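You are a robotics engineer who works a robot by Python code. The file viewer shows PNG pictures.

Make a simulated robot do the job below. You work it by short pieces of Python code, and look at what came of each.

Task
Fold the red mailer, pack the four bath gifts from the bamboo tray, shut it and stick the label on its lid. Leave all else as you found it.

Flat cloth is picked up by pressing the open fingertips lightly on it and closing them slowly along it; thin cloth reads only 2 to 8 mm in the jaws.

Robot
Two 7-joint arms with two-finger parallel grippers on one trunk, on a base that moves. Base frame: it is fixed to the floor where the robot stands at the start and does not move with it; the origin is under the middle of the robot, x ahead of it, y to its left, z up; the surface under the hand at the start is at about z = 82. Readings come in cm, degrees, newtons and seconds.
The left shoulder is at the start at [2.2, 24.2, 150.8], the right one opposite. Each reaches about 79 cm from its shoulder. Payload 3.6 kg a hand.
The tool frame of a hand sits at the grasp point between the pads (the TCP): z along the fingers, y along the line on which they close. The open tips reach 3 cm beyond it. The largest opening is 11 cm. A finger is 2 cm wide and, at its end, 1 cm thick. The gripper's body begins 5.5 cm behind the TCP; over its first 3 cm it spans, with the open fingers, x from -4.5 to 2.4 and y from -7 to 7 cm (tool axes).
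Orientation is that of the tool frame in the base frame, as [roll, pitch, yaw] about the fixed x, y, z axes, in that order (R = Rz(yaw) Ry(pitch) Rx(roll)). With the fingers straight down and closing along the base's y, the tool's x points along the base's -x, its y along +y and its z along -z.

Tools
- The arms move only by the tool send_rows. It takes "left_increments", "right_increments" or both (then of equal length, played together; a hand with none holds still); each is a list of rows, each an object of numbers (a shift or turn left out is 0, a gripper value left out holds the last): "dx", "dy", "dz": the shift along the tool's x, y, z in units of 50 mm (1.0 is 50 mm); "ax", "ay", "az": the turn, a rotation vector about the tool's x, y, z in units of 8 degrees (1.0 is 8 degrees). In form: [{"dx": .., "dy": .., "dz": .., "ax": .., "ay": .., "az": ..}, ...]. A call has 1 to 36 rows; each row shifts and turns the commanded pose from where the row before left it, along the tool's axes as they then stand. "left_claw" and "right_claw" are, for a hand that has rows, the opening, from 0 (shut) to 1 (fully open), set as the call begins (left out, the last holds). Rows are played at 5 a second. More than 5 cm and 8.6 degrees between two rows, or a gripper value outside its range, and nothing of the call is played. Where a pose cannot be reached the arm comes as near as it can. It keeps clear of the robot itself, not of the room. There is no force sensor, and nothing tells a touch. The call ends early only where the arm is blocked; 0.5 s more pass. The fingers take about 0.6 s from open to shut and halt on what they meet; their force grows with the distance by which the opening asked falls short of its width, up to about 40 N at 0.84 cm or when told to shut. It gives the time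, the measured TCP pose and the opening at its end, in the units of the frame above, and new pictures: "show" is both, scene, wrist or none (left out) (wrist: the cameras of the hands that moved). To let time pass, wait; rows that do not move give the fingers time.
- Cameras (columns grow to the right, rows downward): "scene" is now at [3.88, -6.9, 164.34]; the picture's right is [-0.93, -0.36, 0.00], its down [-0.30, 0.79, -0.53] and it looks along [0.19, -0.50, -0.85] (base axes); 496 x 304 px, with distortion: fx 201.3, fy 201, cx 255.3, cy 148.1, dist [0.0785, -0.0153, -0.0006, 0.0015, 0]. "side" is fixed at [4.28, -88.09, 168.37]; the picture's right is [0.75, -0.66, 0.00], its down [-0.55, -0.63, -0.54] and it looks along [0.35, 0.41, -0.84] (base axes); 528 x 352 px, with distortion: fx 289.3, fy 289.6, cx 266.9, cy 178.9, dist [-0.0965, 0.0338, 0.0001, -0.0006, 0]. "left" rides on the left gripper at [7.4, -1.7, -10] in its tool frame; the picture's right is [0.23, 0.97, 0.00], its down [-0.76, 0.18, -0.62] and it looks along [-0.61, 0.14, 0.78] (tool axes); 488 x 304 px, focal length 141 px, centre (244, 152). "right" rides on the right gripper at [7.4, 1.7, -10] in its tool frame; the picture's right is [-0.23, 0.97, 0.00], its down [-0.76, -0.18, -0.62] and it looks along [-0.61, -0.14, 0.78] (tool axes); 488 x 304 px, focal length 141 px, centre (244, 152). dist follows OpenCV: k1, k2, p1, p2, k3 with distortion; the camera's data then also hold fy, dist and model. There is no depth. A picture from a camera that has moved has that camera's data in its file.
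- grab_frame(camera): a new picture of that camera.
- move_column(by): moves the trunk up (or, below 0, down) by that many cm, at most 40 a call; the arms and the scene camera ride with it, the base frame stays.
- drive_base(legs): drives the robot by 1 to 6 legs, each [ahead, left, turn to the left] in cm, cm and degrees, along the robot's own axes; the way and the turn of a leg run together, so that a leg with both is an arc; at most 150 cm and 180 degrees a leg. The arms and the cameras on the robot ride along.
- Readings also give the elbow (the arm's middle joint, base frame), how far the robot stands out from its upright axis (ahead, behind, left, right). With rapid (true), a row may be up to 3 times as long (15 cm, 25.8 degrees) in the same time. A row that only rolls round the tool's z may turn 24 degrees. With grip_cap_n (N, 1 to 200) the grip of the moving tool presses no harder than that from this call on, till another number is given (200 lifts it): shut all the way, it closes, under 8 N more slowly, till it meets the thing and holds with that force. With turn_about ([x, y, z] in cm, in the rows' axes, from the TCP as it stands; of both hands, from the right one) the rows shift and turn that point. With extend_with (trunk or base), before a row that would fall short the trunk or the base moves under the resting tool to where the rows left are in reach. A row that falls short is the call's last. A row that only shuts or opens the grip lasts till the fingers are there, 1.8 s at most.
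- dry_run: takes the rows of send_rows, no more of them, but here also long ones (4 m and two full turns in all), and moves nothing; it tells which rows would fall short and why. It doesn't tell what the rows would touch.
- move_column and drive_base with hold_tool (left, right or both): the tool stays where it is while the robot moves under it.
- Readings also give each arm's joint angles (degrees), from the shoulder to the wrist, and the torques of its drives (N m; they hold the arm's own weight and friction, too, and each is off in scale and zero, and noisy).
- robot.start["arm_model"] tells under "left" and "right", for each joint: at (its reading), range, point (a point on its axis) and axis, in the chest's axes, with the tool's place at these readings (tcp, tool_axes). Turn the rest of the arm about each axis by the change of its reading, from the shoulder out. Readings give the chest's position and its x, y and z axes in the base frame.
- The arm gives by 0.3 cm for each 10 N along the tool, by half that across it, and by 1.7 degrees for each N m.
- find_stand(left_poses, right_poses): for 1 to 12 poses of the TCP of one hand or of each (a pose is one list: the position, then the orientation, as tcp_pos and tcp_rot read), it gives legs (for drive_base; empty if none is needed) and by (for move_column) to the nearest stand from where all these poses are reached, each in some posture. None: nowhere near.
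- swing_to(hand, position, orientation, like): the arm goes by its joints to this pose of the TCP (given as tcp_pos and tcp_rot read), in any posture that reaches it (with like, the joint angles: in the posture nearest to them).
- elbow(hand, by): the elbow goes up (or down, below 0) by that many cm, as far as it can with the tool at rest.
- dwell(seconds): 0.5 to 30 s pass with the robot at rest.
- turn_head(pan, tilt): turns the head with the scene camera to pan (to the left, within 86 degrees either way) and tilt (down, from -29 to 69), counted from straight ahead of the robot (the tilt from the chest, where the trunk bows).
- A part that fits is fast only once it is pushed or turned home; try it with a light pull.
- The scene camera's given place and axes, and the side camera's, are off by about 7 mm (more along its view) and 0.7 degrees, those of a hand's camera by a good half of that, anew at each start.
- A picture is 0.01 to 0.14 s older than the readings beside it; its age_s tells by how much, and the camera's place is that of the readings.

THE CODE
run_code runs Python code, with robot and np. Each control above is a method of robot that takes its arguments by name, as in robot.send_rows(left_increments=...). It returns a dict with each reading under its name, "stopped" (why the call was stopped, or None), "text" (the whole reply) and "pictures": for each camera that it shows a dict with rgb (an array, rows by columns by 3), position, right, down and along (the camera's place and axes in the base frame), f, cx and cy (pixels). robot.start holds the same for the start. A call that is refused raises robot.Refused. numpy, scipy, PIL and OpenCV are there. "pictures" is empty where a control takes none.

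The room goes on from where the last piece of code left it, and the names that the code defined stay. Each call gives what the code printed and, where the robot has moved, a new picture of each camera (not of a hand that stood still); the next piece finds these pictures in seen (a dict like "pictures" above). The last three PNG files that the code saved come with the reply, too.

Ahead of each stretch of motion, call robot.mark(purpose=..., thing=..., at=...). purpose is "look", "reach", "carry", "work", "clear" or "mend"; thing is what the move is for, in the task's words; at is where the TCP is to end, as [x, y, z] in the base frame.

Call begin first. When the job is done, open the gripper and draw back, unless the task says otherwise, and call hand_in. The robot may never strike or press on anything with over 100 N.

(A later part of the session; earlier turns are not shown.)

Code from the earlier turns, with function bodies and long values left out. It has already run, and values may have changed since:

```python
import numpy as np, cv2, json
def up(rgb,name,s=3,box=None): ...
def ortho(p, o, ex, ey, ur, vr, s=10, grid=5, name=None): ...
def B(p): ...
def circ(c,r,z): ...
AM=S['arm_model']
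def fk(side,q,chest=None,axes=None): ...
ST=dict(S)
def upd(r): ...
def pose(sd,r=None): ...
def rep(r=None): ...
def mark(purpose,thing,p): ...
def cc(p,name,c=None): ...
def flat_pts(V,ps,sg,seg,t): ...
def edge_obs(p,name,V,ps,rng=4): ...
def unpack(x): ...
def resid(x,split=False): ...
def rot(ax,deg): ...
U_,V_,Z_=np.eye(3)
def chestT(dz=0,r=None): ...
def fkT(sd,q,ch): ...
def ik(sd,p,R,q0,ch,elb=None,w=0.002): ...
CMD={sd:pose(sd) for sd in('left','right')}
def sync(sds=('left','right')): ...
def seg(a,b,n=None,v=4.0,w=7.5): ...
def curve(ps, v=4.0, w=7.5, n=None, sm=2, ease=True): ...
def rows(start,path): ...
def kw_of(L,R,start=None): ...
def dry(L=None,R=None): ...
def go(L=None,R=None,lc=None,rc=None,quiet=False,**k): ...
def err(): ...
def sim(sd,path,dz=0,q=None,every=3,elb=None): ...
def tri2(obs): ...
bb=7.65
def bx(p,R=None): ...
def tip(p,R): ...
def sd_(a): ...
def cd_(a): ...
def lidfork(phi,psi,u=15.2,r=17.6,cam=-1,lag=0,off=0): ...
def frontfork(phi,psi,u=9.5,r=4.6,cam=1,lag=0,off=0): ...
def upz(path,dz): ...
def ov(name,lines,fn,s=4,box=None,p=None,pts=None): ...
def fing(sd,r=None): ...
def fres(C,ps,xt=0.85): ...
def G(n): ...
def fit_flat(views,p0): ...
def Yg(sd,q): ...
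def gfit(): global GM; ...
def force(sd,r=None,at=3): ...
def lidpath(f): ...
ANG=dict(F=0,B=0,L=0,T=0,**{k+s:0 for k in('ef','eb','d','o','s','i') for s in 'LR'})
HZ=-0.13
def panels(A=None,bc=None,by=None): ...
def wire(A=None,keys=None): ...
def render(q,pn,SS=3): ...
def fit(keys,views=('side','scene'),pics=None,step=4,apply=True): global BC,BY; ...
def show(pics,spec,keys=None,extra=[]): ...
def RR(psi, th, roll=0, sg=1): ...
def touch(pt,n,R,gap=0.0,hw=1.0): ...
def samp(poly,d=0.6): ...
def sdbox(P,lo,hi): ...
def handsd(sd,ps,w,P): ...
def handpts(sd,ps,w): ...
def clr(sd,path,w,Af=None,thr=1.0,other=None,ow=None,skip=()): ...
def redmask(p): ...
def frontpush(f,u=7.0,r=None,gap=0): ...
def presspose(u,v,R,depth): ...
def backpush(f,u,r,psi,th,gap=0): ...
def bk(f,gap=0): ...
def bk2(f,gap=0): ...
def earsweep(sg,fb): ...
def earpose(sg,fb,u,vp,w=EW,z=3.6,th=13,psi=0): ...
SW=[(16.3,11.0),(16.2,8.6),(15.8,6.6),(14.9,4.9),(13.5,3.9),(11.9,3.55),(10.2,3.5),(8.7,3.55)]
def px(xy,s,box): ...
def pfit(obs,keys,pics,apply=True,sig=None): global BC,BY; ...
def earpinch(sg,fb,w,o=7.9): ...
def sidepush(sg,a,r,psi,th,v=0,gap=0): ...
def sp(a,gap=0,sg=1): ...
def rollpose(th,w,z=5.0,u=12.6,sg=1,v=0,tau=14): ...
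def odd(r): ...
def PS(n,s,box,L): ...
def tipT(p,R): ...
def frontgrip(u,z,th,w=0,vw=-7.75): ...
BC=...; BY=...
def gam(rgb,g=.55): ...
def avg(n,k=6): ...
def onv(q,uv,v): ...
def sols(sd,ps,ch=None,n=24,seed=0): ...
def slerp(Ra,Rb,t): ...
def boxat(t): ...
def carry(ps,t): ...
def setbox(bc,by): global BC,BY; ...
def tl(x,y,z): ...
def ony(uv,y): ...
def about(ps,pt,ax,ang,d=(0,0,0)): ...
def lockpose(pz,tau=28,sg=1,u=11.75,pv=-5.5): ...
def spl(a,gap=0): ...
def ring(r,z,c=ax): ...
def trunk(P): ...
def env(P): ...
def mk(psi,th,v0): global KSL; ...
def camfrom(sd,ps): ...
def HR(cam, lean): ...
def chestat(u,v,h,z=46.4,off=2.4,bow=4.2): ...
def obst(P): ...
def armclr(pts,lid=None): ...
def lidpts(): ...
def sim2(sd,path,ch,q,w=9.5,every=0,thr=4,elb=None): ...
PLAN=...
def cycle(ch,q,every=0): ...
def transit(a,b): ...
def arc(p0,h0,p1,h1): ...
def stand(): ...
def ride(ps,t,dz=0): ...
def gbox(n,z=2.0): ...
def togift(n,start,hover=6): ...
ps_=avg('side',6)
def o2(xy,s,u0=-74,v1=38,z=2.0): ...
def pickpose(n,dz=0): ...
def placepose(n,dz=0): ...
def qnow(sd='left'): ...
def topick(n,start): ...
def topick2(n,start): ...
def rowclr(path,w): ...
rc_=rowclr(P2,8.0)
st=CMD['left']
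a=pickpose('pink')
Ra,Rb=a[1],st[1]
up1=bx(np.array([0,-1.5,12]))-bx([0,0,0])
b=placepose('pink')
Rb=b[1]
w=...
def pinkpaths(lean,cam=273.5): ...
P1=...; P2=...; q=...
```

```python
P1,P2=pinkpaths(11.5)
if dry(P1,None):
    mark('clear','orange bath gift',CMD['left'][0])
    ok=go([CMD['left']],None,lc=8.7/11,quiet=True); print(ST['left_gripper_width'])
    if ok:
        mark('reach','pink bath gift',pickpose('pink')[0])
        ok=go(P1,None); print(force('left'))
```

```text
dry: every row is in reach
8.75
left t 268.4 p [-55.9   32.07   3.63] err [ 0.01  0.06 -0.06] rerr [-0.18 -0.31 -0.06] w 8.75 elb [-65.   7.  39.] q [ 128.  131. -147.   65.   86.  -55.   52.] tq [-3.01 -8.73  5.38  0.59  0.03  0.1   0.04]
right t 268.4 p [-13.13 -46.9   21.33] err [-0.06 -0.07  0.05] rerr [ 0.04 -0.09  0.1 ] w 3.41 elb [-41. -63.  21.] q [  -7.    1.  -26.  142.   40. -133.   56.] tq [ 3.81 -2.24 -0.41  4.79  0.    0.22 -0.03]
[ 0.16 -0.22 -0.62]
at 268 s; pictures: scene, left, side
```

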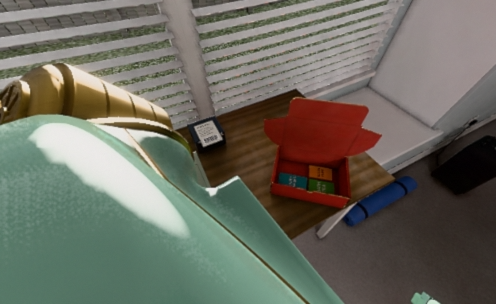

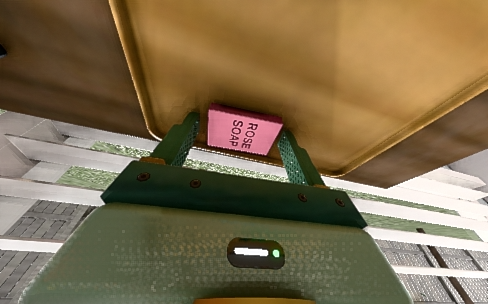

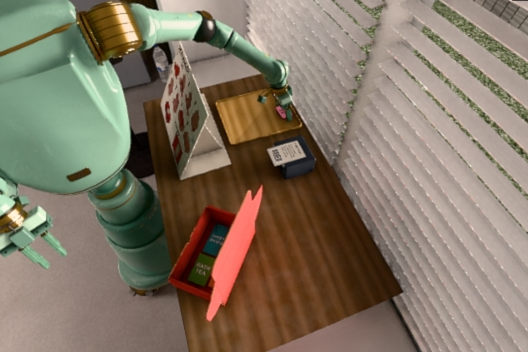

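```python
mark('reach','pink bath gift',pickpose('pink')[0])
go([CMD['left']],None,lc=0,grip_cap_n=15,quiet=True); wv=ST['left_gripper_width']; print(wv)
if 6.7<wv<7.5:
    P1x,P2=None,P2
    print([tuple(map(float,r)) for r in rowclr(P2,7.2)])
    if dry(P2,None):
        mark('carry','pink bath gift',placepose('pink')[0])
        ok=go(P2,None); print(force('left'))
```

```text
6.93
[(0.0, 18.6, 38.6), (1.0, 18.9, 37.9), (2.0, 16.8, 35.5), (3.0, 14.7, 32.3), (4.0, 12.7, 28.1), (5.0, 10.6, 23.8), (6.0, 8.5, 19.5), (7.0, 7.0, 15.2), (8.0, 6.7, 11.2), (9.0, 7.2, 7.7), (10.0, 8.7, 4.0), (11.0, 9.5, 4.3), (12.0, 9.6, 6.6), (13.0, 12.0, 7.0), (14.0, 15.9, 6.0), (15.0, 19.4, 3.7), (16.0, 21.1, 2.3), (17.0, 21.8, 1.9), (18.0, 22.1, 1.2)]
dry: every row is in reach
left t 274.8 p [-7.75 -3.9   3.91] err [ 0.09 -0.29  0.35] rerr [ 0.15 -0.13  0.  ] w 6.93 elb [-26.   7.  42.] q [  74.   41. -120.   88.   74.  -60.  123.] tq [ 8.89  0.57  3.45  0.46  0.21  0.4  -0.01]
right t 274.8 p [-13.23 -46.93  21.42] err [-0.16 -0.09  0.14] rerr [ 0.12 -0.06  0.15] w 3.41 elb [-41. -63.  21.] q [  -7.    1.  -26.  142.   40. -133.   56.] tq [ 3.53 -2.11  0.13  4.88  0.09  0.14 -0.02]
[-1.51  0.86 11.07]
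at 275 s; pictures: scene, left, side
```

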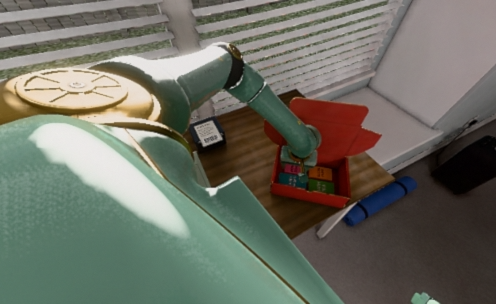

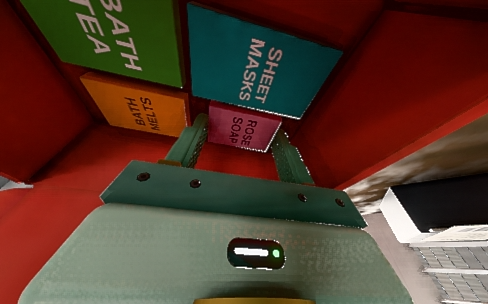

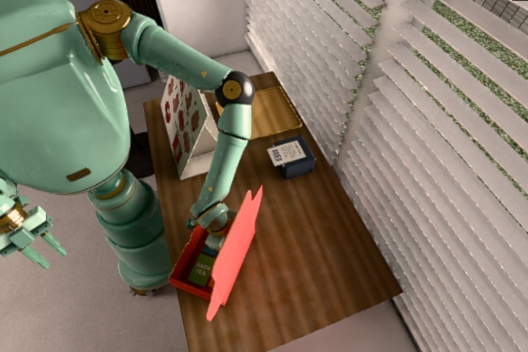

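```python
pl=avg('left',4); plc=cc(pl,'left')
up(gam(pl['rgb'],.6),'a.png',5,(130,40,360,200))
eu=B(bx([1,0,0]))-B(bx([0,0,0])); ev=B(bx([0,1,0]))-B(bx([0,0,0]))
o=B(bx([0,0,0])); o[2]=82+1.2
q=dict(plc); q['rgb']=gam(pl['rgb'],.6)
ortho(q,o,eu,ev,(-13,13),(-9,9),s=36,grid=1,name='b.png')
pics={'side':avg('side',4),'scene':avg('scene',4)}
ov('side',wire(),'c.png',5,(150,170,290,330),pics['side'])
```

```text
at 275 s; pictures: a.png, b.png, c.png
```

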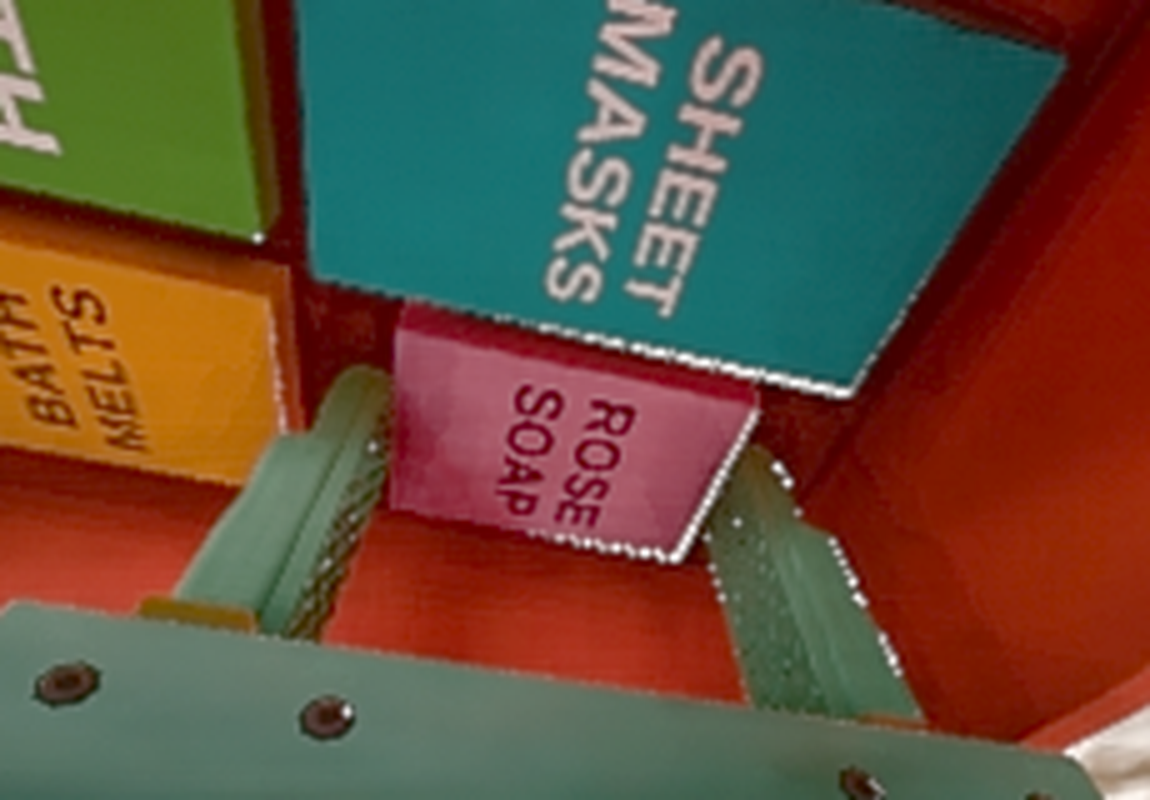

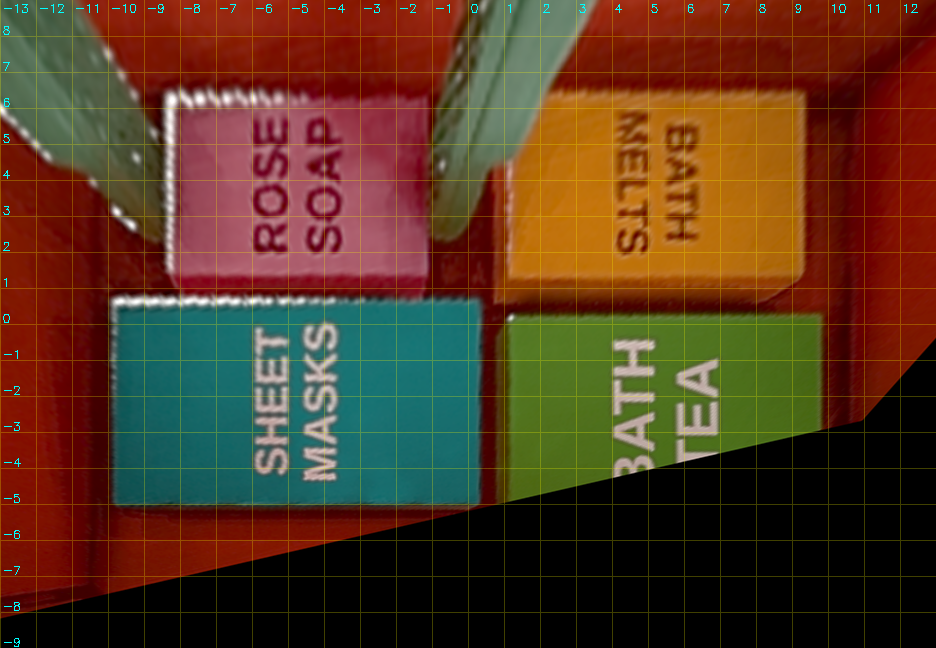

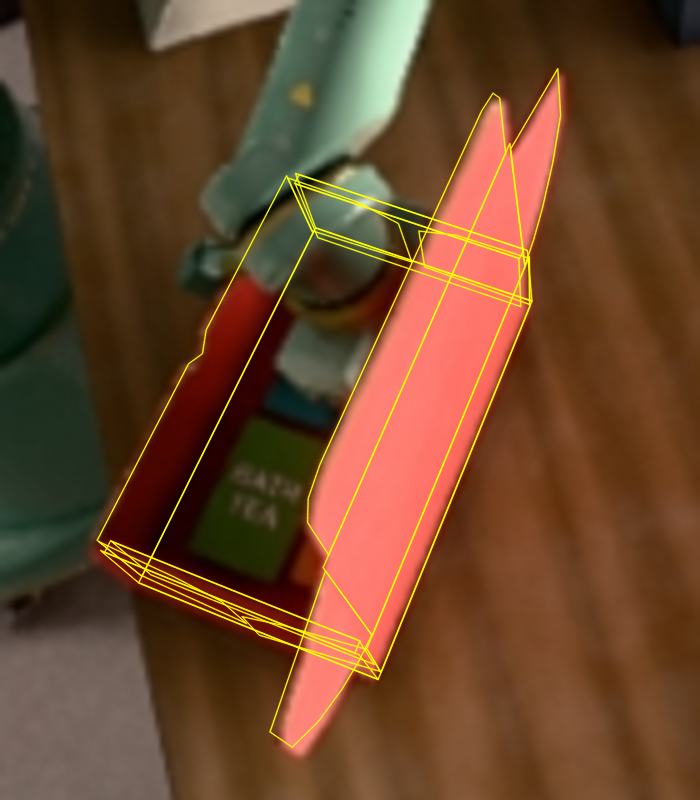

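```python
print(SW, HZ, bb)
print({sd:AM[sd]['range'] for sd in AM})
print(ST['trunk travel left (down, up)'],ST['stands out'],chestT())
for k,q in panels().items():
    if k in('L','T','dR'): print(k,np.round((q-BC)@rot(Z_,BY),2).tolist())
```

```text
[(16.3, 11.0), (16.2, 8.6), (15.8, 6.6), (14.9, 4.9), (13.5, 3.9), (11.9, 3.55), (10.2, 3.5), (8.7, 3.55)] -0.13 7.65
{'left': [[-66.0, 170.0], [-23.0, 147.0], [-147.0, 147.0], [2.0, 144.0], [-164.0, 164.0], [-164.0, 164.0], [-172.0, 172.0]], 'right': [[-66.0, 170.0], [-23.0, 147.0], [-147.0, 147.0], [2.0, 144.0], [-164.0, 164.0], [-164.0, 164.0], [-172.0, 172.0]]}
[-45.2, 31.1] [48.3, 30.8, 50.4, 30.4] (array([-44.29, -39.82,  51.85]), array([[ 0.98, -0.17,  0.04],
       [ 0.17,  0.98,  0.01],
       [-0.05,  0.  ,  1.  ]]))
L [[-11.1, 7.92, 7.67], [-11.1, 7.72, 22.46], [11.1, 7.72, 22.46], [11.1, 7.92, 7.67]]
T [[-10.52, 7.72, 22.46], [-10.52, 7.71, 27.81], [-9.9, 7.7, 29.21], [-8.6, 7.7, 29.71], [8.6, 7.7, 29.71], [9.9, 7.7, 29.21], [10.52, 7.71, 27.81], [10.52, 7.72, 22.46]]
dR [[11.1, 7.92, 7.82], [12.6, 7.91, 8.32], [14.2, 7.9, 9.42], [16.2, 7.87, 11.62], [17.78, 7.83, 14.51], [17.78, 7.76, 19.51], [11.1, 7.73, 21.86]]
at 275 s; pictures: none, as the robot has not moved
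```

```python
pics=fit(['L','T'],pics={'side':avg('side',4),'scene':avg('scene',4)},apply=False)
ANG['L']=2.0
LV=7.9     # mid-plane of the upright lid (v')
FSW=[(15.3,11.0),(15.2,8.8),(14.9,6.8),(14.1,5.1),(12.8,4.1),(11.2,3.75),(9.5,3.7),(8.0,3.75)]
def flapR(sg,th): return RR(0,th,90 if sg==1 else -90,sg)
def flappose(sg,u,vp,w=4.9,z=16.6,th=30,dv=0): return tip([sg*u,vp+w/2+dv,z],flapR(sg,th))
def tuckpose(sg,u,z,th,v=None): return tip([u,LV if v is None else v,z],flapR(sg,th))
def hingeT(A=None):
    q=panels(A)['L']; return (q[0]+q[3])/2
def turnlid(ps,dL): return about(ps,hingeT(),rot(Z_,BY)@U_,dL)
CH=chestat(-31,-40.5,-40,z=51.85,off=1.2,bow=2.7)
def inbox(p): return (np.array(p)-BC)@rot(Z_,BY)
# ride-along
p0,h0=stand(); leg,fa=arc(p0,h0,np.array([-31,-40.5]),-40); print(p0,h0,leg)
def ride(ps,t):
    p,h=fa(t); Q=rot(Z_,h-h0); return (np.r_[p,0]+Q@(ps[0]-np.r_[p0,0]),Q@ps[1])
outL=(bx([-6,-2.0,17]),CMD['left'][1])
for t in np.linspace(0,1,6):
    a=ride(outL,t); b=ride(CMD['right'],t)
    print(round(t,1),np.round(fa(t)[0],1),'L',np.round(a[0]),np.round(inbox(a[0])),[tuple(map(float,r[1:])) for r in rowclr([a],5)],'R',np.round(inbox(b[0])),round(min(v.min() for v in handsd('right',b,3.4,lidpts()).values()),1))
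qL,_,_=ik('left',outL[0],outL[1],qnow(),chestT()); L1=ride(outL,1); R1=ride(CMD['right'],1)
for thL in (30,40):
    print('thL',thL)
    PL=curve([L1,tip([-23,7,17],slerp(rot(Z_,-BY)@L1[1],flapR(-1,thL),.7)),flappose(-1,20,11.5,th=thL),flappose(-1,*FSW[0],th=thL)])+[flappose(-1,*s,th=thL) for s in FSW[1:]]
    q=sim2('left',PL,CH,qL,4.9,every=4)
PR=curve([R1,tip([8,0,30],slerp(rot(Z_,-BY)@R1[1],flapR(1,60),.6)),tuckpose(1,-3,33,60),tuckpose(1,-5,26.8,60)])
qr=sim2('right',PR,CH,qnow('right'),5,every=3)
PR2=curve([PR[-1],tuckpose(1,0,33,55),flappose(1,17,11.5,z=24,th=35),flappose(1,*FSW[0],th=25)])+[flappose(1,*s,th=25) for s in FSW[1:]]
qr=sim2('right',PR2,CH,qr,5,every=4)
pin=flappose(1,8.0,7.0,w=1.0,th=25)
PR3=[turnlid(pin,a) for a in np.linspace(0,68,10)]
qr=sim2('right',PR3,CH,qr,1,every=3)
```

```text
fit {'L': (1.59, 0.1), 'T': (1.19, 0.4)}
[-45.49 -39.88] -79.9 [12.482482913979899, -7.951305567903345, 39.900000000000006]
0.0 [-45.5 -39.9] L [-12.  -7.  17.] [-6. -2. 17.] [(18.8, 6.6)] R [ 19. -34.  21.] 25.6
0.2 [-42.7 -40.8] L [-14.  -3.  17.] [-10.  -1.  17.] [(16.2, 5.2)] R [ 19. -29.  21.] 21.5
0.4 [-39.8 -41.3] L [-17.  -0.  17.] [-14.  -0.  17.] [(13.5, 4.6)] R [ 19. -24.  21.] 17.7
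0.6 [-36.8 -41.5] L [-20.   2.  17.] [-18.   0.  17.] [(10.7, 4.3)] R [ 18. -19.  21.] 14.3
0.8 [-33.9 -41.2] L [-23.   5.  17.] [-22.  -0.  17.] [(7.8, 4.8)] R [ 16. -14.  21.] 11.8
1.0 [-31.  -40.5] L [-26.   6.  17.] [-26.  -1.  17.] [(4.9, 6.5)] R [ 14. -10.  21.] 10.4
thL 30
  0 [-26.   7.  17.] q [  91.   52. -121.  118.   82.  -77.  134.] e 0.0 elb [-52.   8.  50.] wr [-27.   3.  36.]
  4 [-25.   8.  18.] q [  89.   61. -120.  119.   63.  -57.  103.] e 0.0 elb [-56.   7.  49.] wr [-31.   4.  35.]
  8 [-23.  10.  18.] q [  92.   64. -126.  113.   62.  -26.   59.] e 0.0 elb [-58.   7.  50.] wr [-34.   8.  34.]
  12 [-21.  12.  19.] q [ 71.  64. -99.  97. 131. -29. -37.] e 0.0 elb [-59.   6.  45.] wr [-35.  15.  32.]
  16 [-17.  15.  19.] q [ 62.  49. -82.  66. 159. -66. -72.] e 0.0 elb [-51.   6.  40.] wr [-30.  23.  29.]
  20 [-12.  11.  18.] q [ 61.  40. -79.  60. 160. -74. -78.] e 0.0 elb [-47.   6.  39.] wr [-25.  22.  28.]
  24 [-13.   5.  18.] q [ 58.  46. -81.  80. 151. -58. -76.] e 0.0 elb [-50.   6.  39.] wr [-25.  15.  28.]
  26 [-10.   2.  18.] q [ 59.  43. -82.  81. 148. -54. -74.] e 0.0 elb [-49.   6.  38.] wr [-23.  13.  28.]
  worst {'card': (5.0, 7), 'disp': (12.7, 18), 'blind': (8.5, 18), 'table': (22.1, 26), 'box': (6.6, 26), 'hcard': (2.6, 7), 'hdisp': (5.3, 18), 'hblind': (8.8, 18), 'hbox': (-0.7, 26), '-e': (-0.0, 26), 'j4': (24.3, 3)}
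thL 40
  0 [-26.   7.  17.] q [  92.   52. -121.  117.   82.  -77.  134.] e 0.0 elb [-52.   9.  50.] wr [-27.   3.  36.]
  4 [-25.   8.  18.] q [  90.   59. -119.  119.   68.  -60.  101.] e 0.0 elb [-55.   8.  50.] wr [-30.   4.  36.]
  8 [-23.  10.  19.] q [  92.   63. -122.  113.   71.  -35.   56.] e 0.0 elb [-57.   7.  50.] wr [-33.   8.  35.]
  12 [-21.  12.  19.] q [  81.   62. -108.   99.  119.  -32.  -21.] e 0.0 elb [-57.   7.  47.] wr [-33.  14.  34.]
  16 [-16.  14.  19.] q [ 69.  50. -89.  72. 149. -61. -63.] e 0.0 elb [-51.   7.  43.] wr [-28.  22.  32.]
  20 [-12.  11.  19.] q [ 68.  42. -87.  67. 151. -66. -71.] e 0.0 elb [-47.   7.  41.] wr [-23.  20.  31.]
  24 [-12.   4.  19.] q [ 68.  47. -91.  85. 141. -53. -65.] e 0.0 elb [-50.   7.  42.] wr [-24.  14.  31.]
  26 [-10.   2.  19.] q [ 69.  43. -93.  86. 138. -49. -62.] e 0.0 elb [-48.   7.  42.] wr [-21.  12.  31.]
  worst {'card': (6.3, 6), 'disp': (15.9, 22), 'blind': (9.8, 17), 'table': (25.2, 26), 'box': (7.6, 26), 'hcard': (2.8, 8), 'hdisp': (6.6, 8), 'hblind': (10.2, 18), 'hbox': (-0.5, 20), '-e': (-0.0, 26), 'j4': (25.2, 3)}
  0 [ -2. -25.  22.] q [  -6.   -4.  -23.  141.   41. -138.   58.] e 0.0 elb [-14. -53.  21.] wr [ -5. -32.  39.]
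  3 [ -1. -21.  26.] q [   3.  -23.  -16.  135.   51. -164.   82.] e 0.4 elb [-18. -43.  23.] wr [ -3. -28.  43.]
  6 [ -0. -18.  29.] q [  11.  -23.  -15.  129.   56. -164.  107.] e 2.5 elb [-16. -40.  24.] wr [ -2. -25.  44.]
  9 [ -0. -14.  32.] q [  20.  -23.  -12.  120.   67. -164.  134.] e 4.0 elb [-13. -37.  25.] wr [ -0. -21.  46.]
  12 [-1. -9. 34.] q [  75.   25.  -67.  101.  116. -105.  172.] e 0.0 elb [ 16. -39.  44.] wr [  4. -14.  52.]
  15 [-2. -3. 35.] q [ 91.  20. -89.  87. 122. -76. 172.] e 0.0 elb [ 15. -36.  51.] wr [ 5. -9. 51.]
  17 [-4. -1. 30.] q [ 86.  16. -90.  82. 117. -70. 171.] e 0.0 elb [ 14. -34.  48.] wr [ 4. -7. 46.]
  worst {'card': (34.3, 8), 'disp': (45.6, 17), 'blind': (40.0, 17), 'table': (23.1, 9), 'box': (10.3, 17), 'hcard': (30.2, 17), 'hdisp': (30.2, 17), 'hblind': (35.1, 17), 'hbox': (2.0, 12), '-e': (-4.2, 10), 'j4': (2.8, 0)}
  0 [-3. -2. 31.] q [ 87.  19. -89.  84. 118. -71. 171.] e 0.0 elb [ 15. -35.  49.] wr [ 5. -8. 47.]
  4 [ 9. -7. 31.] q [ 76.  38. -78.  84. 132. -72. 144.] e 0.0 elb [ 19. -45.  45.] wr [ 20. -16.  44.]
  8 [ 17. -10.  20.] q [ 57.  33. -64.  52. 154. -84. 108.] e 0.0 elb [ 16. -45.  37.] wr [ 30. -21.  29.]
  12 [ 12. -14.  18.] q [ 48.  41. -63.  71. 150. -71. 106.] e 0.0 elb [ 16. -51.  35.] wr [ 25. -25.  26.]
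  16 [  6. -11.  18.] q [ 48.  38. -66.  78. 142. -61. 109.] e 0.0 elb [ 15. -50.  34.] wr [ 19. -22.  26.]
  worst {'card': (42.3, 0), 'disp': (47.5, 0), 'blind': (41.0, 0), 'table': (20.4, 16), 'box': (6.3, 16), 'hcard': (31.2, 0), 'hdisp': (32.1, 0), 'hblind': (36.0, 0), 'hbox': (-1.0, 16), '-e': (-0.0, 16), 'j4': (43.7, 9)}
  0 [  7. -10.  18.] q [ 49.  36. -66.  74. 143. -63. 109.] e 0.0 elb [ 15. -48.  34.] wr [ 20. -21.  26.]
  3 [  5. -13.  17.] q [ 36.  42. -59.  90. 130. -46.  88.] e 0.0 elb [ 14. -54.  32.] wr [ 16. -27.  25.]
  6 [  2. -16.  15.] q [ 19.  41. -47.  95. 125. -38.  57.] e 0.0 elb [ 10. -59.  28.] wr [ 12. -31.  20.]
  9 [  1. -17.  11.] q [  4.  30. -31.  89. 132. -45.  20.] e 0.0 elb [  2. -60.  24.] wr [ 10. -34.  14.]
  worst {'card': (47.2, 9), 'disp': (54.4, 1), 'blind': (54.4, 0), 'table': (12.1, 9), 'box': (6.2, 0), 'hcard': (36.8, 9), 'hdisp': (38.4, 3), 'hblind': (46.0, 0), 'hbox': (-1.5, 0), '-e': (-0.0, 9), 'j4': (48.5, 6)}
at 275 s; pictures: none, as the robot has not moved
```

```python
thL=42
pre=tuckpose(-1,-11.2,30.4,thL); tk=tuckpose(-1,-6.5,26.2,thL)
st=CMD['left']; Rs=st[1]
PL0=curve([st,(bx([-5.2,1.5,15]),Rs),(bx([-8,-1.5,25]),slerp(Rs,pre[1],.35)),(tuckpose(-1,-13,33,thL,v=4)[0],slerp(Rs,pre[1],.85)),pre],v=4.5,w=8)
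print(len(PL0)); q=sim2('left',PL0,chestT(),qnow(),7.7,every=3); print([tuple(map(float,r)) for r in rowclr(PL0,7.7)])
for t in np.linspace(0,1,6):
    p,h=fa(t); q,e,pts=ik('left',pre[0],pre[1],q,chestat(*p,h,z=51.85,off=1.2,bow=2.7)); print(np.round(q),np.round(pts[3]),round(e,2),{k:round(float(v),1) for k,v in armclr(pts).items()})
q=sim2('left',seg(pre,tk,3),CH,q,5,every=2)
PL1=curve([tk,pre,flappose(-1,17,11.5,z=25,th=thL),flappose(-1,*FSW[0],th=thL)])+[flappose(-1,*s,th=thL) for s in FSW[1:]]
q=sim2('left',PL1,CH,q,4.9,every=4); qLf=q
for thR in (15,25,35):
    print('thR',thR); Rf=flapR(1,thR); R0=rot(Z_,-BY)@R1[1]
    PR=curve([R1,tip([21,-2,18],slerp(R0,Rf,.55)),flappose(1,22,10,z=17,th=thR),flappose(1,19,11,th=thR),flappose(1,*FSW[0],th=thR)],v=4.5,w=8)+[flappose(1,*s,th=thR) for s in FSW[1:]]
    qr=sim2('right',PR,CH,qnow('right'),4.9,every=4)
```

```text
16
  0 [-8. -4.  6.] q [  76.   43. -120.   91.   75.  -62.  124.] e 0.0 elb [-27.   7.  43.] wr [-10.  -7.  24.]
  3 [-10.  -5.  18.] q [  91.   55. -119.  116.   79.  -74.  124.] e 0.0 elb [-31.  12.  50.] wr [-14.  -7.  36.]
  6 [-13.  -4.  24.] q [  98.   71. -118.  131.   72.  -71.  103.] e 0.0 elb [-39.  15.  52.] wr [-20.  -5.  42.]
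  9 [-14.  -1.  30.] q [ 103.   89. -114.  135.   79.  -58.   61.] e 0.0 elb [-49.  16.  51.] wr [-24.   1.  45.]
  12 [-14.   3.  34.] q [ 107.   99. -112.  126.  107.  -52.    7.] e 0.0 elb [-54.  15.  50.] wr [-26.   9.  48.]
  15 [-11.   6.  33.] q [ 109.   93. -118.  110.  135.  -49.  -38.] e 0.0 elb [-51.  15.  51.] wr [-22.  15.  45.]
  worst {'card': (14.2, 0), 'disp': (24.6, 0), 'blind': (17.5, 8), 'table': (18.5, 0), 'box': (3.2, 0), 'hcard': (11.3, 10), 'hdisp': (18.8, 0), 'hblind': (18.7, 15), 'hbox': (1.9, 0), '-e': (-0.0, 15), 'j4': (9.1, 8)}
[(0.0, 21.9, 1.9), (1.0, 21.4, 2.3), (2.0, 20.7, 3.1), (3.0, 19.5, 4.0), (4.0, 18.4, 4.8), (5.0, 17.7, 4.8), (6.0, 15.8, 4.4), (7.0, 13.9, 3.8), (8.0, 12.5, 3.1), (9.0, 11.6, 2.5), (10.0, 11.3, 2.3), (11.0, 12.2, 2.8), (12.0, 13.4, 3.6), (13.0, 15.0, 4.1), (14.0, 17.1, 4.0), (15.0, 18.5, 4.2)]
[ 109.   92. -118.  110.  134.  -49.  -38.] [-51.  16.  51.] 0.0 {'card': 19.1, 'disp': 30.3, 'blind': 17.6, 'table': 39.6}
[ 107.   83. -117.  106.  140.  -48.  -44.] [-50.  14.  52.] 0.0 {'card': 19.7, 'disp': 30.3, 'blind': 18.6, 'table': 39.6}
[ 104.   73. -115.  103.  145.  -49.  -48.] [-50.  13.  53.] 0.0 {'card': 20.1, 'disp': 30.3, 'blind': 18.6, 'table': 39.6}
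[ 101.   65. -113.   99.  149.  -50.  -51.] [-50.  12.  53.] 0.0 {'card': 20.3, 'disp': 30.3, 'blind': 18.6, 'table': 39.6}
[  99.   57. -111.   96.  152.  -53.  -54.] [-50.  10.  53.] 0.0 {'card': 20.4, 'disp': 30.3, 'blind': 18.6, 'table': 39.6}
[  98.   49. -109.   93.  154.  -55.  -55.] [-49.   9.  53.] 0.0 {'card': 20.4, 'disp': 30.3, 'blind': 18.6, 'table': 39.6}
  0 [-10.   5.  31.] q [  96.   46. -109.   93.  152.  -52.  -56.] e 0.0 elb [-48.   9.  52.] wr [-21.  14.  44.]
  2 [-8.  3. 28.] q [  93.   42. -110.   92.  149.  -47.  -57.] e 0.0 elb [-46.   9.  51.] wr [-18.  12.  41.]
  worst {'card': (18.1, 2), 'disp': (26.8, 2), 'blind': (19.6, 0), 'table': (35.4, 2), 'box': (11.7, 2), 'hcard': (18.3, 0), 'hdisp': (19.8, 2), 'hblind': (19.7, 0), 'hbox': (2.4, 0), '-e': (-0.0, 2), 'j4': (50.9, 0)}
  0 [-9.  4. 30.] q [  95.   44. -110.   92.  151.  -49.  -56.] e 0.0 elb [-47.   9.  52.] wr [-20.  13.  42.]
  4 [-11.  13.  24.] q [  84.   41. -104.   66.  163.  -67.  -71.] e 0.0 elb [-46.   8.  47.] wr [-22.  22.  37.]
  8 [-13.   9.  19.] q [  79.   44. -106.   76.  158.  -55.  -76.] e 0.0 elb [-48.   8.  45.] wr [-24.  18.  32.]
  12 [-11.   3.  19.] q [  81.   43. -110.   87.  150.  -43.  -71.] e 0.0 elb [-47.   8.  46.] wr [-22.  12.  32.]
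  13 [-10.   2.  19.] q [  81.   41. -111.   87.  149.  -41.  -70.] e 0.0 elb [-46.   8.  46.] wr [-21.  11.  32.]
  worst {'card': (11.2, 12), 'disp': (16.5, 10), 'blind': (10.9, 4), 'table': (25.8, 13), 'box': (7.8, 13), 'hcard': (14.4, 10), 'hdisp': (8.7, 8), 'hblind': (11.1, 4), 'hbox': (-0.6, 7), '-e': (-0.0, 13), 'j4': (51.6, 0)}
thR 15
  0 [ -1. -25.  21.] q [  -6.   -2.  -21.  141.   44. -137.   57.] e 0.0 elb [-14. -54.  21.] wr [ -4. -33.  38.]
  4 [  4. -25.  21.] q [   4.  -23.    8.  130.   69. -164.   72.] e 1.1 elb [-17. -43.  23.] wr [  5. -31.  38.]
  8 [  9. -24.  21.] q [  17.   19.   -3.  109.  119. -148.  119.] e 0.0 elb [  4. -52.  24.] wr [ 17. -30.  36.]
  12 [ 14. -22.  20.] q [  26.   20.    1.   82.  128. -141.  124.] e 0.0 elb [  7. -49.  26.] wr [ 27. -29.  31.]
  16 [ 19. -17.  18.] q [  42.   16.    6.   43.  125. -133.  121.] e 0.0 elb [ 10. -43.  31.] wr [ 34. -27.  25.]
  20 [ 15. -12.  18.] q [  39.   11.    4.   45.  122. -121.  122.] e 0.0 elb [  7. -42.  29.] wr [ 29. -24.  23.]
  24 [  9. -13.  18.] q [  25.    8.    2.   69.  121. -117.  130.] e 0.0 elb [  2. -45.  24.] wr [ 23. -25.  23.]
  26 [  6. -11.  18.] q [  25.    4.    1.   70.  117. -115.  130.] e 0.0 elb [  1. -44.  24.] wr [ 20. -23.  23.]
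  worst {'card': (35.5, 5), 'disp': (54.1, 0), 'blind': (55.3, 19), 'table': (16.8, 26), 'box': (6.1, 26), 'hcard': (36.4, 0), 'hdisp': (38.6, 26), 'hblind': (44.7, 19), 'hbox': (-1.7, 26), '-e': (-1.9, 5), 'j4': (2.9, 0)}
thR 25
  0 [ -1. -25.  21.] q [  -6.   -2.  -21.  141.   44. -137.   57.] e 0.0 elb [-14. -54.  21.] wr [ -5. -33.  38.]
  4 [  4. -25.  21.] q [   5.  -23.    7.  131.   67. -164.   74.] e 1.0 elb [-17. -43.  23.] wr [  5. -31.  38.]
  8 [  9. -24.  21.] q [  17.   18.   -4.  110.  117. -150.  124.] e 0.0 elb [  4. -52.  24.] wr [ 17. -30.  37.]
  12 [ 15. -21.  20.] q [  27.   18.    2.   83.  122. -142.  130.] e 0.0 elb [  7. -48.  26.] wr [ 27. -28.  33.]
  16 [ 20. -15.  18.] q [  44.   14.    8.   44.  114. -130.  126.] e 0.0 elb [ 10. -42.  31.] wr [ 33. -26.  27.]
  20 [ 13. -13.  18.] q [  32.    9.    5.   65.  114. -125.  135.] e 0.0 elb [  5. -43.  26.] wr [ 27. -24.  26.]
  24 [  7. -12.  18.] q [  25.    4.    3.   78.  110. -121.  139.] e 0.0 elb [  0. -44.  24.] wr [ 21. -23.  26.]
  25 [  6. -11.  18.] q [  25.    2.    2.   78.  107. -120.  139.] e 0.0 elb [ -0. -43.  24.] wr [ 19. -22.  26.]
  worst {'card': (35.4, 6), 'disp': (53.8, 6), 'blind': (54.5, 18), 'table': (20.4, 25), 'box': (6.3, 25), 'hcard': (36.4, 0), 'hdisp': (38.4, 25), 'hblind': (44.6, 18), 'hbox': (-1.0, 25), '-e': (-2.3, 6), 'j4': (2.9, 0)}
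thR 35
  0 [ -1. -25.  21.] q [  -6.   -2.  -22.  141.   43. -137.   57.] e 0.0 elb [-14. -54.  21.] wr [ -5. -33.  38.]
  4 [  4. -25.  21.] q [   5.  -23.    7.  131.   65. -164.   76.] e 0.7 elb [-17. -43.  23.] wr [  5. -31.  38.]
  8 [ 10. -24.  21.] q [  19.  -23.   24.  114.   72. -164.   96.] e 2.9 elb [-12. -38.  24.] wr [ 13. -30.  35.]
  12 [ 16. -20.  20.] q [  29.   14.    4.   83.  116. -147.  138.] e 0.0 elb [  6. -46.  26.] wr [ 26. -27.  34.]
  16 [ 18. -12.  19.] q [  43.    7.   10.   53.  100. -128.  133.] e 0.0 elb [  7. -39.  30.] wr [ 30. -21.  29.]
  20 [ 12. -14.  19.] q [  29.    5.    6.   78.  107. -131.  145.] e 0.0 elb [  2. -43.  25.] wr [ 24. -24.  29.]
  24 [  6. -11.  19.] q [  26.   -1.    3.   83.  100. -127.  147.] e 0.0 elb [ -1. -42.  24.] wr [ 18. -21.  29.]
  worst {'card': (35.4, 6), 'disp': (51.9, 8), 'blind': (53.2, 17), 'table': (23.0, 8), 'box': (7.0, 24), 'hcard': (36.4, 0), 'hdisp': (38.2, 24), 'hblind': (44.5, 17), 'hbox': (-0.4, 18), '-e': (-2.9, 8), 'j4': (2.9, 0)}
at 275 s; pictures: none, as the robot has not moved
```

```python
thR=20
def jpath(sd,q0,q1,ch,n=8):
    return [fkT(sd,q0+(q1-q0)*t,ch)[:2] for t in np.linspace(0,1,n+1)]
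preR=flappose(1,21.5,8.5,z=17.5,th=thR)
q1,e,pts=ik('right',preR[0],preR[1],np.array([42,16,-5,43,130,-128,120.]),CH); print(np.round(q1),e,pts[3])
JP=jpath('right',qnow('right'),q1,CH)
for ps in JP: print(np.round(inbox(ps[0]),1),np.round(rot(Z_,-BY)@ps[1][:,2],2),round(min(v.min() for v in handsd('right',ps,4.9,lidpts()).values()),1))
PR=curve(JP[:-1]+[preR,flappose(1,19.5,11,th=thR),flappose(1,*FSW[0],th=thR)],v=4.5,w=8)+[flappose(1,*s,th=thR) for s in FSW[1:]]
qr=sim2('right',PR,CH,qnow('right'),4.9,every=2)
pin=flappose(1,8.0,7.0,w=1.0,th=thR,z=17.5)
qr=sim2('right',[turnlid(pin,a) for a in np.linspace(0,68,10)],CH,qr,1,every=3)
```

```text
[  41.   20.   -3.   46.  129. -124.  125.] 0.0001691533943209498 [ 10.57 -44.65  30.33]
[13.5 -9.8 21. ] [-0.1   0.46 -0.88] 10.4
[12.7 -7.3 16.8] [-0.16  0.32 -0.93] 6.3
[13.  -5.1 13.3] [-0.22  0.17 -0.96] 3.4
[14.1 -2.9 10.9] [-0.3   0.03 -0.95] 1.7
[15.6 -0.7  9.9] [-0.4  -0.08 -0.91] 0.4
[17.4  1.8 10.2] [-0.54 -0.15 -0.83] -0.4
[19.3  4.6 11.8] [-0.69 -0.16 -0.71] 0.3
[21.6  7.7 14.6] [-0.83 -0.11 -0.54] 1.6
[24.3 11.  18.5] [-0.94 -0.   -0.34] 3.4
  0 [ -2. -24.  20.] q [  -6.   -1.  -23.  138.   43. -133.   57.] e 0.0 elb [-13. -54.  21.] wr [ -5. -32.  37.]
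  2 [  0. -22.  15.] q [  -0.   -6.  -13.  122.   52. -134.   60.] e 0.0 elb [-13. -50.  21.] wr [  0. -27.  33.]
  4 [  3. -21.  12.] q [   6.  -11.   -2.  109.   59. -140.   67.] e 0.0 elb [-12. -46.  21.] wr [  6. -25.  30.]
  6 [  5. -20.  10.] q [  14.  -15.    9.   97.   66. -148.   77.] e 0.0 elb [-10. -42.  23.] wr [ 11. -23.  28.]
  8 [  8. -19.  10.] q [  23.  -16.   21.   86.   73. -156.   90.] e 0.0 elb [ -8. -39.  24.] wr [ 16. -23.  27.]
  10 [ 10. -18.  11.] q [  30.  -12.   28.   76.   87. -164.  108.] e 0.0 elb [ -4. -38.  26.] wr [ 21. -23.  26.]
  12 [ 13. -18.  13.] q [  35.   -5.   28.   66.   99. -163.  123.] e 0.0 elb [  0. -38.  27.] wr [ 26. -24.  25.]
  14 [ 16. -17.  16.] q [  40.    0.   31.   56.  106. -159.  132.] e 0.0 elb [  4. -39.  28.] wr [ 30. -26.  25.]
  16 [ 19. -16.  18.] q [  46.    4.   35.   45.  106. -151.  135.] e 0.0 elb [  7. -39.  31.] wr [ 33. -27.  25.]
  18 [ 17. -10.  18.] q [  48.    1.   32.   39.   94. -134.  123.] e 0.0 elb [  6. -37.  32.] wr [ 30. -22.  24.]
  20 [ 14. -13.  18.] q [  36.   -2.   27.   60.  109. -145.  139.] e 0.0 elb [  2. -39.  27.] wr [ 27. -25.  24.]
  22 [ 10. -14.  18.] q [  29.   -5.   24.   71.  113. -145.  144.] e 0.0 elb [ -1. -40.  25.] wr [ 24. -25.  24.]
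  24 [  7. -12.  18.] q [  28.  -10.   24.   74.  108. -143.  143.] e 0.0 elb [ -3. -39.  25.] wr [ 21. -24.  24.]
  25 [  6. -11.  18.] q [  28.  -12.   24.   74.  105. -142.  142.] e 0.0 elb [ -4. -38.  25.] wr [ 20. -23.  24.]
  worst {'card': (38.3, 7), 'disp': (48.7, 3), 'blind': (54.9, 18), 'table': (18.6, 25), 'box': (5.8, 7), 'hcard': (34.8, 1), 'hdisp': (38.5, 25), 'hblind': (44.6, 18), 'hbox': (-1.7, 25), '-e': (-0.0, 25), 'j4': (6.0, 0)}
  0 [  7. -10.  19.] q [  31.  -11.   24.   72.  104. -141.  142.] e 0.0 elb [ -3. -37.  26.] wr [ 21. -22.  25.]
  3 [  4. -13.  18.] q [  21.  -19.   30.   88.  103. -142.  120.] e 0.0 elb [-10. -39.  24.] wr [ 17. -27.  24.]
  6 [  2. -16.  15.] q [  12.  -23.   34.   93.  101. -136.   88.] e 0.0 elb [-14. -41.  23.] wr [ 13. -31.  20.]
  9 [  1. -18.  12.] q [   8.  -23.   37.   87.  104. -128.   53.] e 0.0 elb [-15. -43.  23.] wr [ 11. -34.  14.]
  worst {'card': (35.9, 5), 'disp': (52.8, 4), 'blind': (54.8, 0), 'table': (11.8, 9), 'box': (6.4, 0), 'hcard': (36.4, 9), 'hdisp': (38.7, 4), 'hblind': (46.0, 0), 'hbox': (-1.4, 0), '-e': (-0.0, 9), 'j4': (51.2, 6)}
at 275 s; pictures: none, as the robot has not moved
```

```python
PL0=curve([st,(bx([-5.2,1.2,15]),Rs),(bx([-8.5,-2.8,26]),slerp(Rs,pre[1],.35)),(tuckpose(-1,-13.5,34,thL,v=3.2)[0],slerp(Rs,pre[1],.85)),pre],v=4.5,w=8)
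rc_=rowclr(PL0,7.8); print([float(r[2]) for r in rc_])
if dry(PL0,None):
    mark('clear','pink bath gift',CMD['left'][0])
    ok=go([CMD['left']],None,lc=7.8/11,grip_cap_n=200,quiet=True); print(ST['left_gripper_width'])
    mark('reach',"tuck of the mailer's lid",pre[0])
    ok=go(PL0,None)
```

```text
[1.8, 2.2, 3.4, 4.6, 5.5, 5.8, 5.5, 5.1, 4.4, 3.7, 3.5, 3.9, 4.6, 4.7, 4.0, 4.2]
dry: every row is in reach
7.84
left t 279.1 p [-11.44   5.66  32.56] err [-0.18  0.04 -0.08] rerr [-0.14  0.25  0.  ] w 7.84 elb [-51.  15.  51.] q [ 106.   93. -114.  110.  135.  -50.  -38.] tq [ 6.36 -2.96  7.88  0.76  0.44  0.58  0.04]
right t 279.1 p [-13.2  -46.88  21.43] err [-0.12 -0.05  0.15] rerr [ 0.04 -0.09  0.1 ] w 3.41 elb [-41. -63.  20.] q [  -7.    1.  -26.  142.   40. -134.   56.] tq [ 4.09 -2.58 -0.08  4.45 -0.01  0.23  0.01]
at 279 s; pictures: scene, left, side
```

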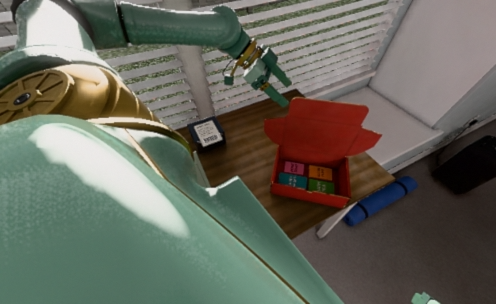

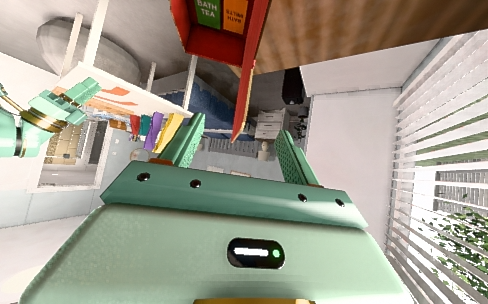

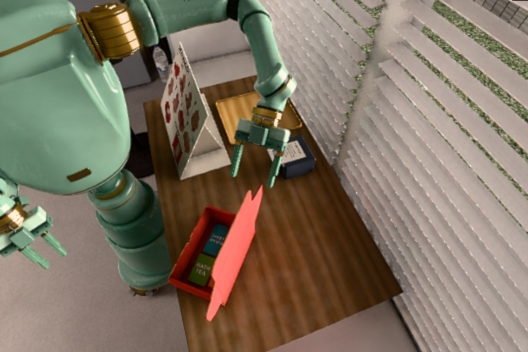

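```python
scA=avg('scene',10); sdA=ps_   # the side picture from before shows the dispenser uncovered
up(gam(scA['rgb'],.7),'a.png',16,(180,108,236,160))
up(gam(sdA['rgb'],.7),'b.png',14,(258,126,324,186))
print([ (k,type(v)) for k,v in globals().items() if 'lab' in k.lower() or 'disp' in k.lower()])
```

```text
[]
at 279 s; pictures: a.png, b.png
```

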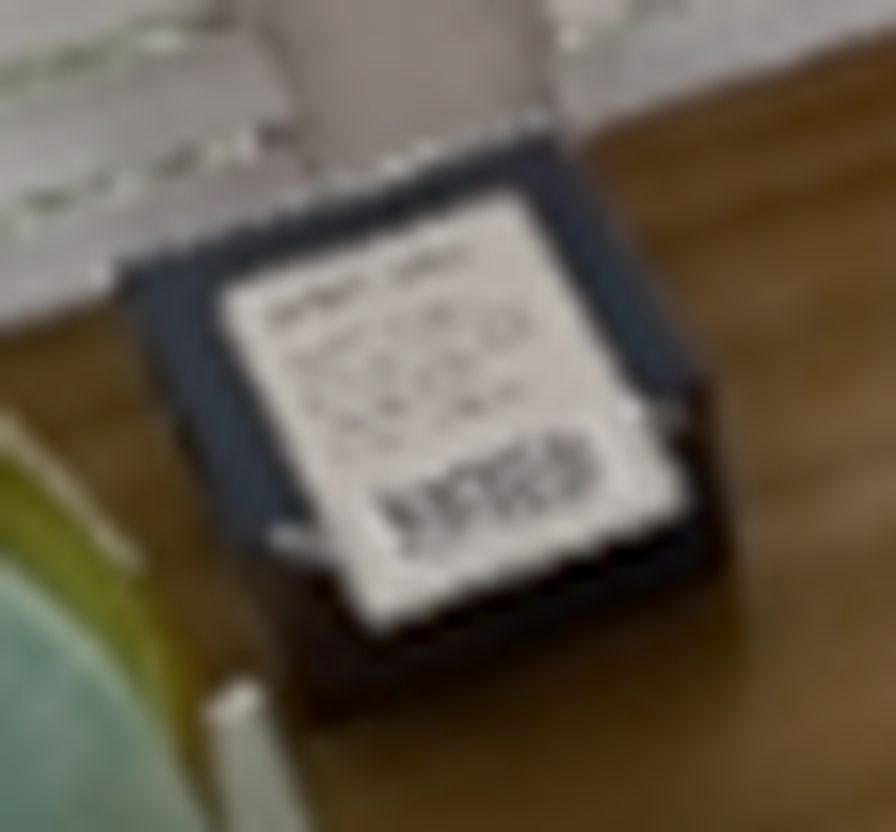

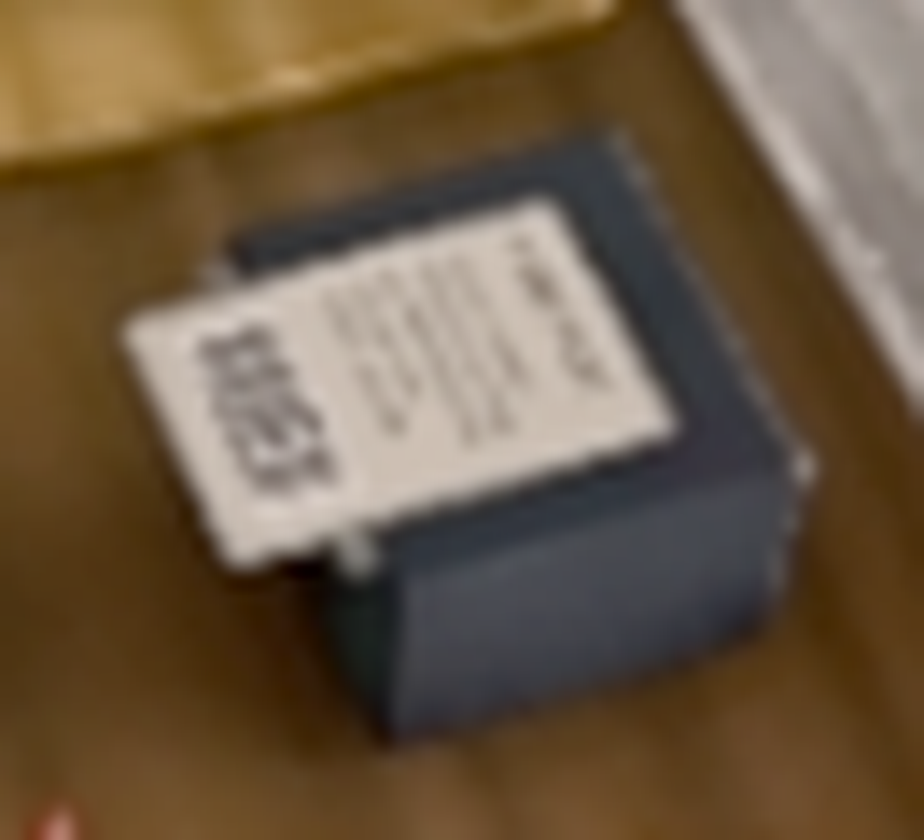

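```python
bA=(180,108); bB=(258,126)
obs={'farL':((215,295),(552,197)),'farR':((517,187),(682,433)),'nearR':((692,510),(232,573)),'nearL':((372,635),(118,328)),
 'dFL':((112,272),(608,127)),'dFR':((552,125),(800,465)),'dNR':((712,385),(405,578)),'dNRb':((738,565),(385,748)),'dNL':((228,555),(225,240))}
LB={}
for k,(a,b) in obs.items():
    X,e=tri2([('scene',scA,px(a,16,bA)),('side',sdA,px(b,14,bB))]); LB[k]=X; print(k,np.round(X,2),np.round(np.abs(e).max(),1))
print('w',np.linalg.norm(LB['farL']-LB['farR']),np.linalg.norm(LB['nearL']-LB['nearR']),'l',np.linalg.norm(LB['farL']-LB['nearL']),np.linalg.norm(LB['farR']-LB['nearR']))
```

```text
farL [-34.8   28.73   7.58] 0.1
farR [-26.81  28.76   7.63] 0.1
nearR [-26.92  17.     7.21] 0.0
nearL [-34.89  16.97   7.18] 0.1
dFL [-36.81  31.21   7.12] 0.1
dFR [-25.13  31.16   7.17] 0.2
dNR [-25.07  20.6    7.39] 0.5
dNRb [-25.11  20.6    0.2 ] 0.0
dNL [-36.97  20.74   7.01] 0.4
w 7.990623829951255 7.964784882670554 l 11.759636789603595 11.76626587797617
at 279 s; pictures: none, as the robot has not moved
```

```python
p0,h0=stand(); leg,fa=arc(p0,h0,np.array([-31,-40.5]),-40); print(leg)
mark('reach',"right dust flap of the mailer's lid",ride(CMD['right'],1)[0])
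r=upd(robot.drive_base(legs=[leg],hold_tool='left')); print(r['stopped'],r['text'][:300]); sync(); rep(); print(stand(),chestT())
r=upd(robot.turn_head(pan=0,tilt=52)); rep()
```

```text
[12.482482913979899, -7.951305567903345, 39.900000000000006]
None time_s: 285.2
left_tcp_pos: [26.95, -57.29, 114.7]
left_tcp_rot: [-179.5, 48.0, 29.7]
left_gripper_width: 7.84
left_joint angles: [99.9, 48.3, -112.4, 93.7, 156.0, -54.2, -57.3]
left_joint torques: [13.34, -0.85, 7.52, -0.36, 0.64, 0.25, -0.01]
left_elbow: [43.35, -23.05, 135.64]
right_tcp_pos: [-5.
t 285.2 stopped None robot [-31.23 -40.64] -60.9 chest z 133.89
left [-11.45   5.51  32.7 ] z [ 0.57 -0.48 -0.67] x [-0.52  0.42 -0.74] w 7.84 elb [-49.29   8.55  53.64] q [99.9, 48.3, -112.4, 93.7, 156.0, -54.2, -57.3]
right [ -1.78 -25.02  21.32] z [ 0.21  0.42 -0.88] x [-0.4  -0.79 -0.47] w 3.41 elb [-12.47 -55.15  20.69] q [-7.0, 1.2, -25.7, 142.1, 40.0, -132.9, 56.3]
(array([-31.23, -40.64]), -39.9) (array([-30.15, -39.58,  51.89]), array([[ 0.64, -0.77,  0.03],
       [ 0.77,  0.64,  0.04],
       [-0.05,  0.  ,  1.  ]]))
t 286.8 stopped None robot [-31.23 -40.64] -60.9 chest z 134.06
left [-11.66   5.54  32.58] z [ 0.57 -0.48 -0.67] x [-0.52  0.42 -0.74] w 7.84 elb [-49.29   8.55  53.64] q [99.9, 48.3, -112.4, 93.7, 156.0, -54.2, -57.3]
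right [ -1.83 -25.04  21.34] z [ 0.21  0.42 -0.88] x [-0.4  -0.79 -0.47] w 3.41 elb [-12.47 -55.15  20.69] q [-7.0, 1.2, -25.7, 142.1, 40.0, -132.9, 56.3]
at 287 s; pictures: scene, right, side
```

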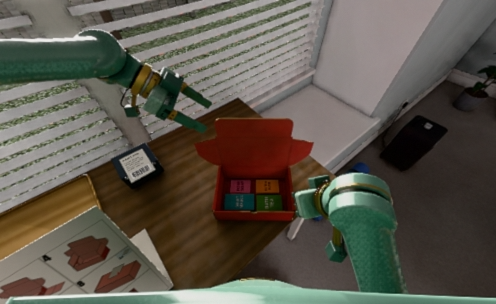

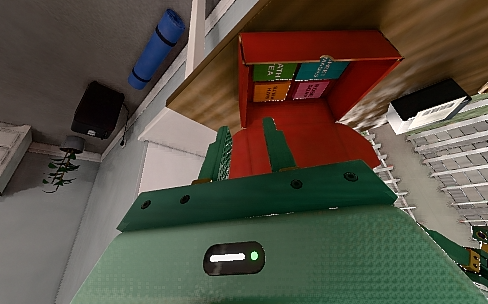

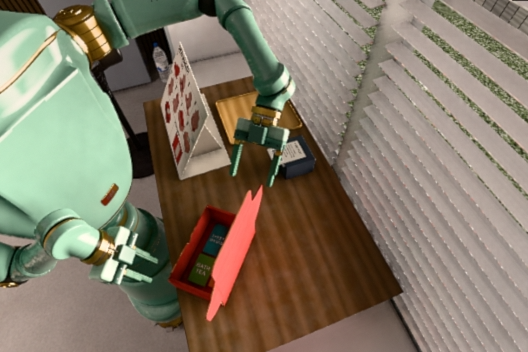

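```python
pics={n:avg(n,4) for n in('side','scene','left','right')}
fit(['u','v','yaw','B','L','T'],views=('side','scene'),pics=pics,apply=False)
fit(['L','T','dL','dR'],views=('side','scene','left'),pics=pics,apply=False)
show(pics,[('left',6,(170,0,310,150)),('scene',6,(185,105,325,235)),('right',4,(210,20,420,190))])
```

```text
fit {'u': (-5.82, 0.1), 'v': (-9.37, 0.1), 'yaw': (-39.68, 0.2), 'B': (85.99, 0.1), 'L': (4.25, 0.1), 'T': (2.55, 0.3)}
fit {'L': (2.29, 0.1), 'T': (0.48, 0.2), 'dL': (-0.1, 0.3), 'dR': (0.18, 0.5)}
at 287 s; pictures: a.png, b.png, c.png
```

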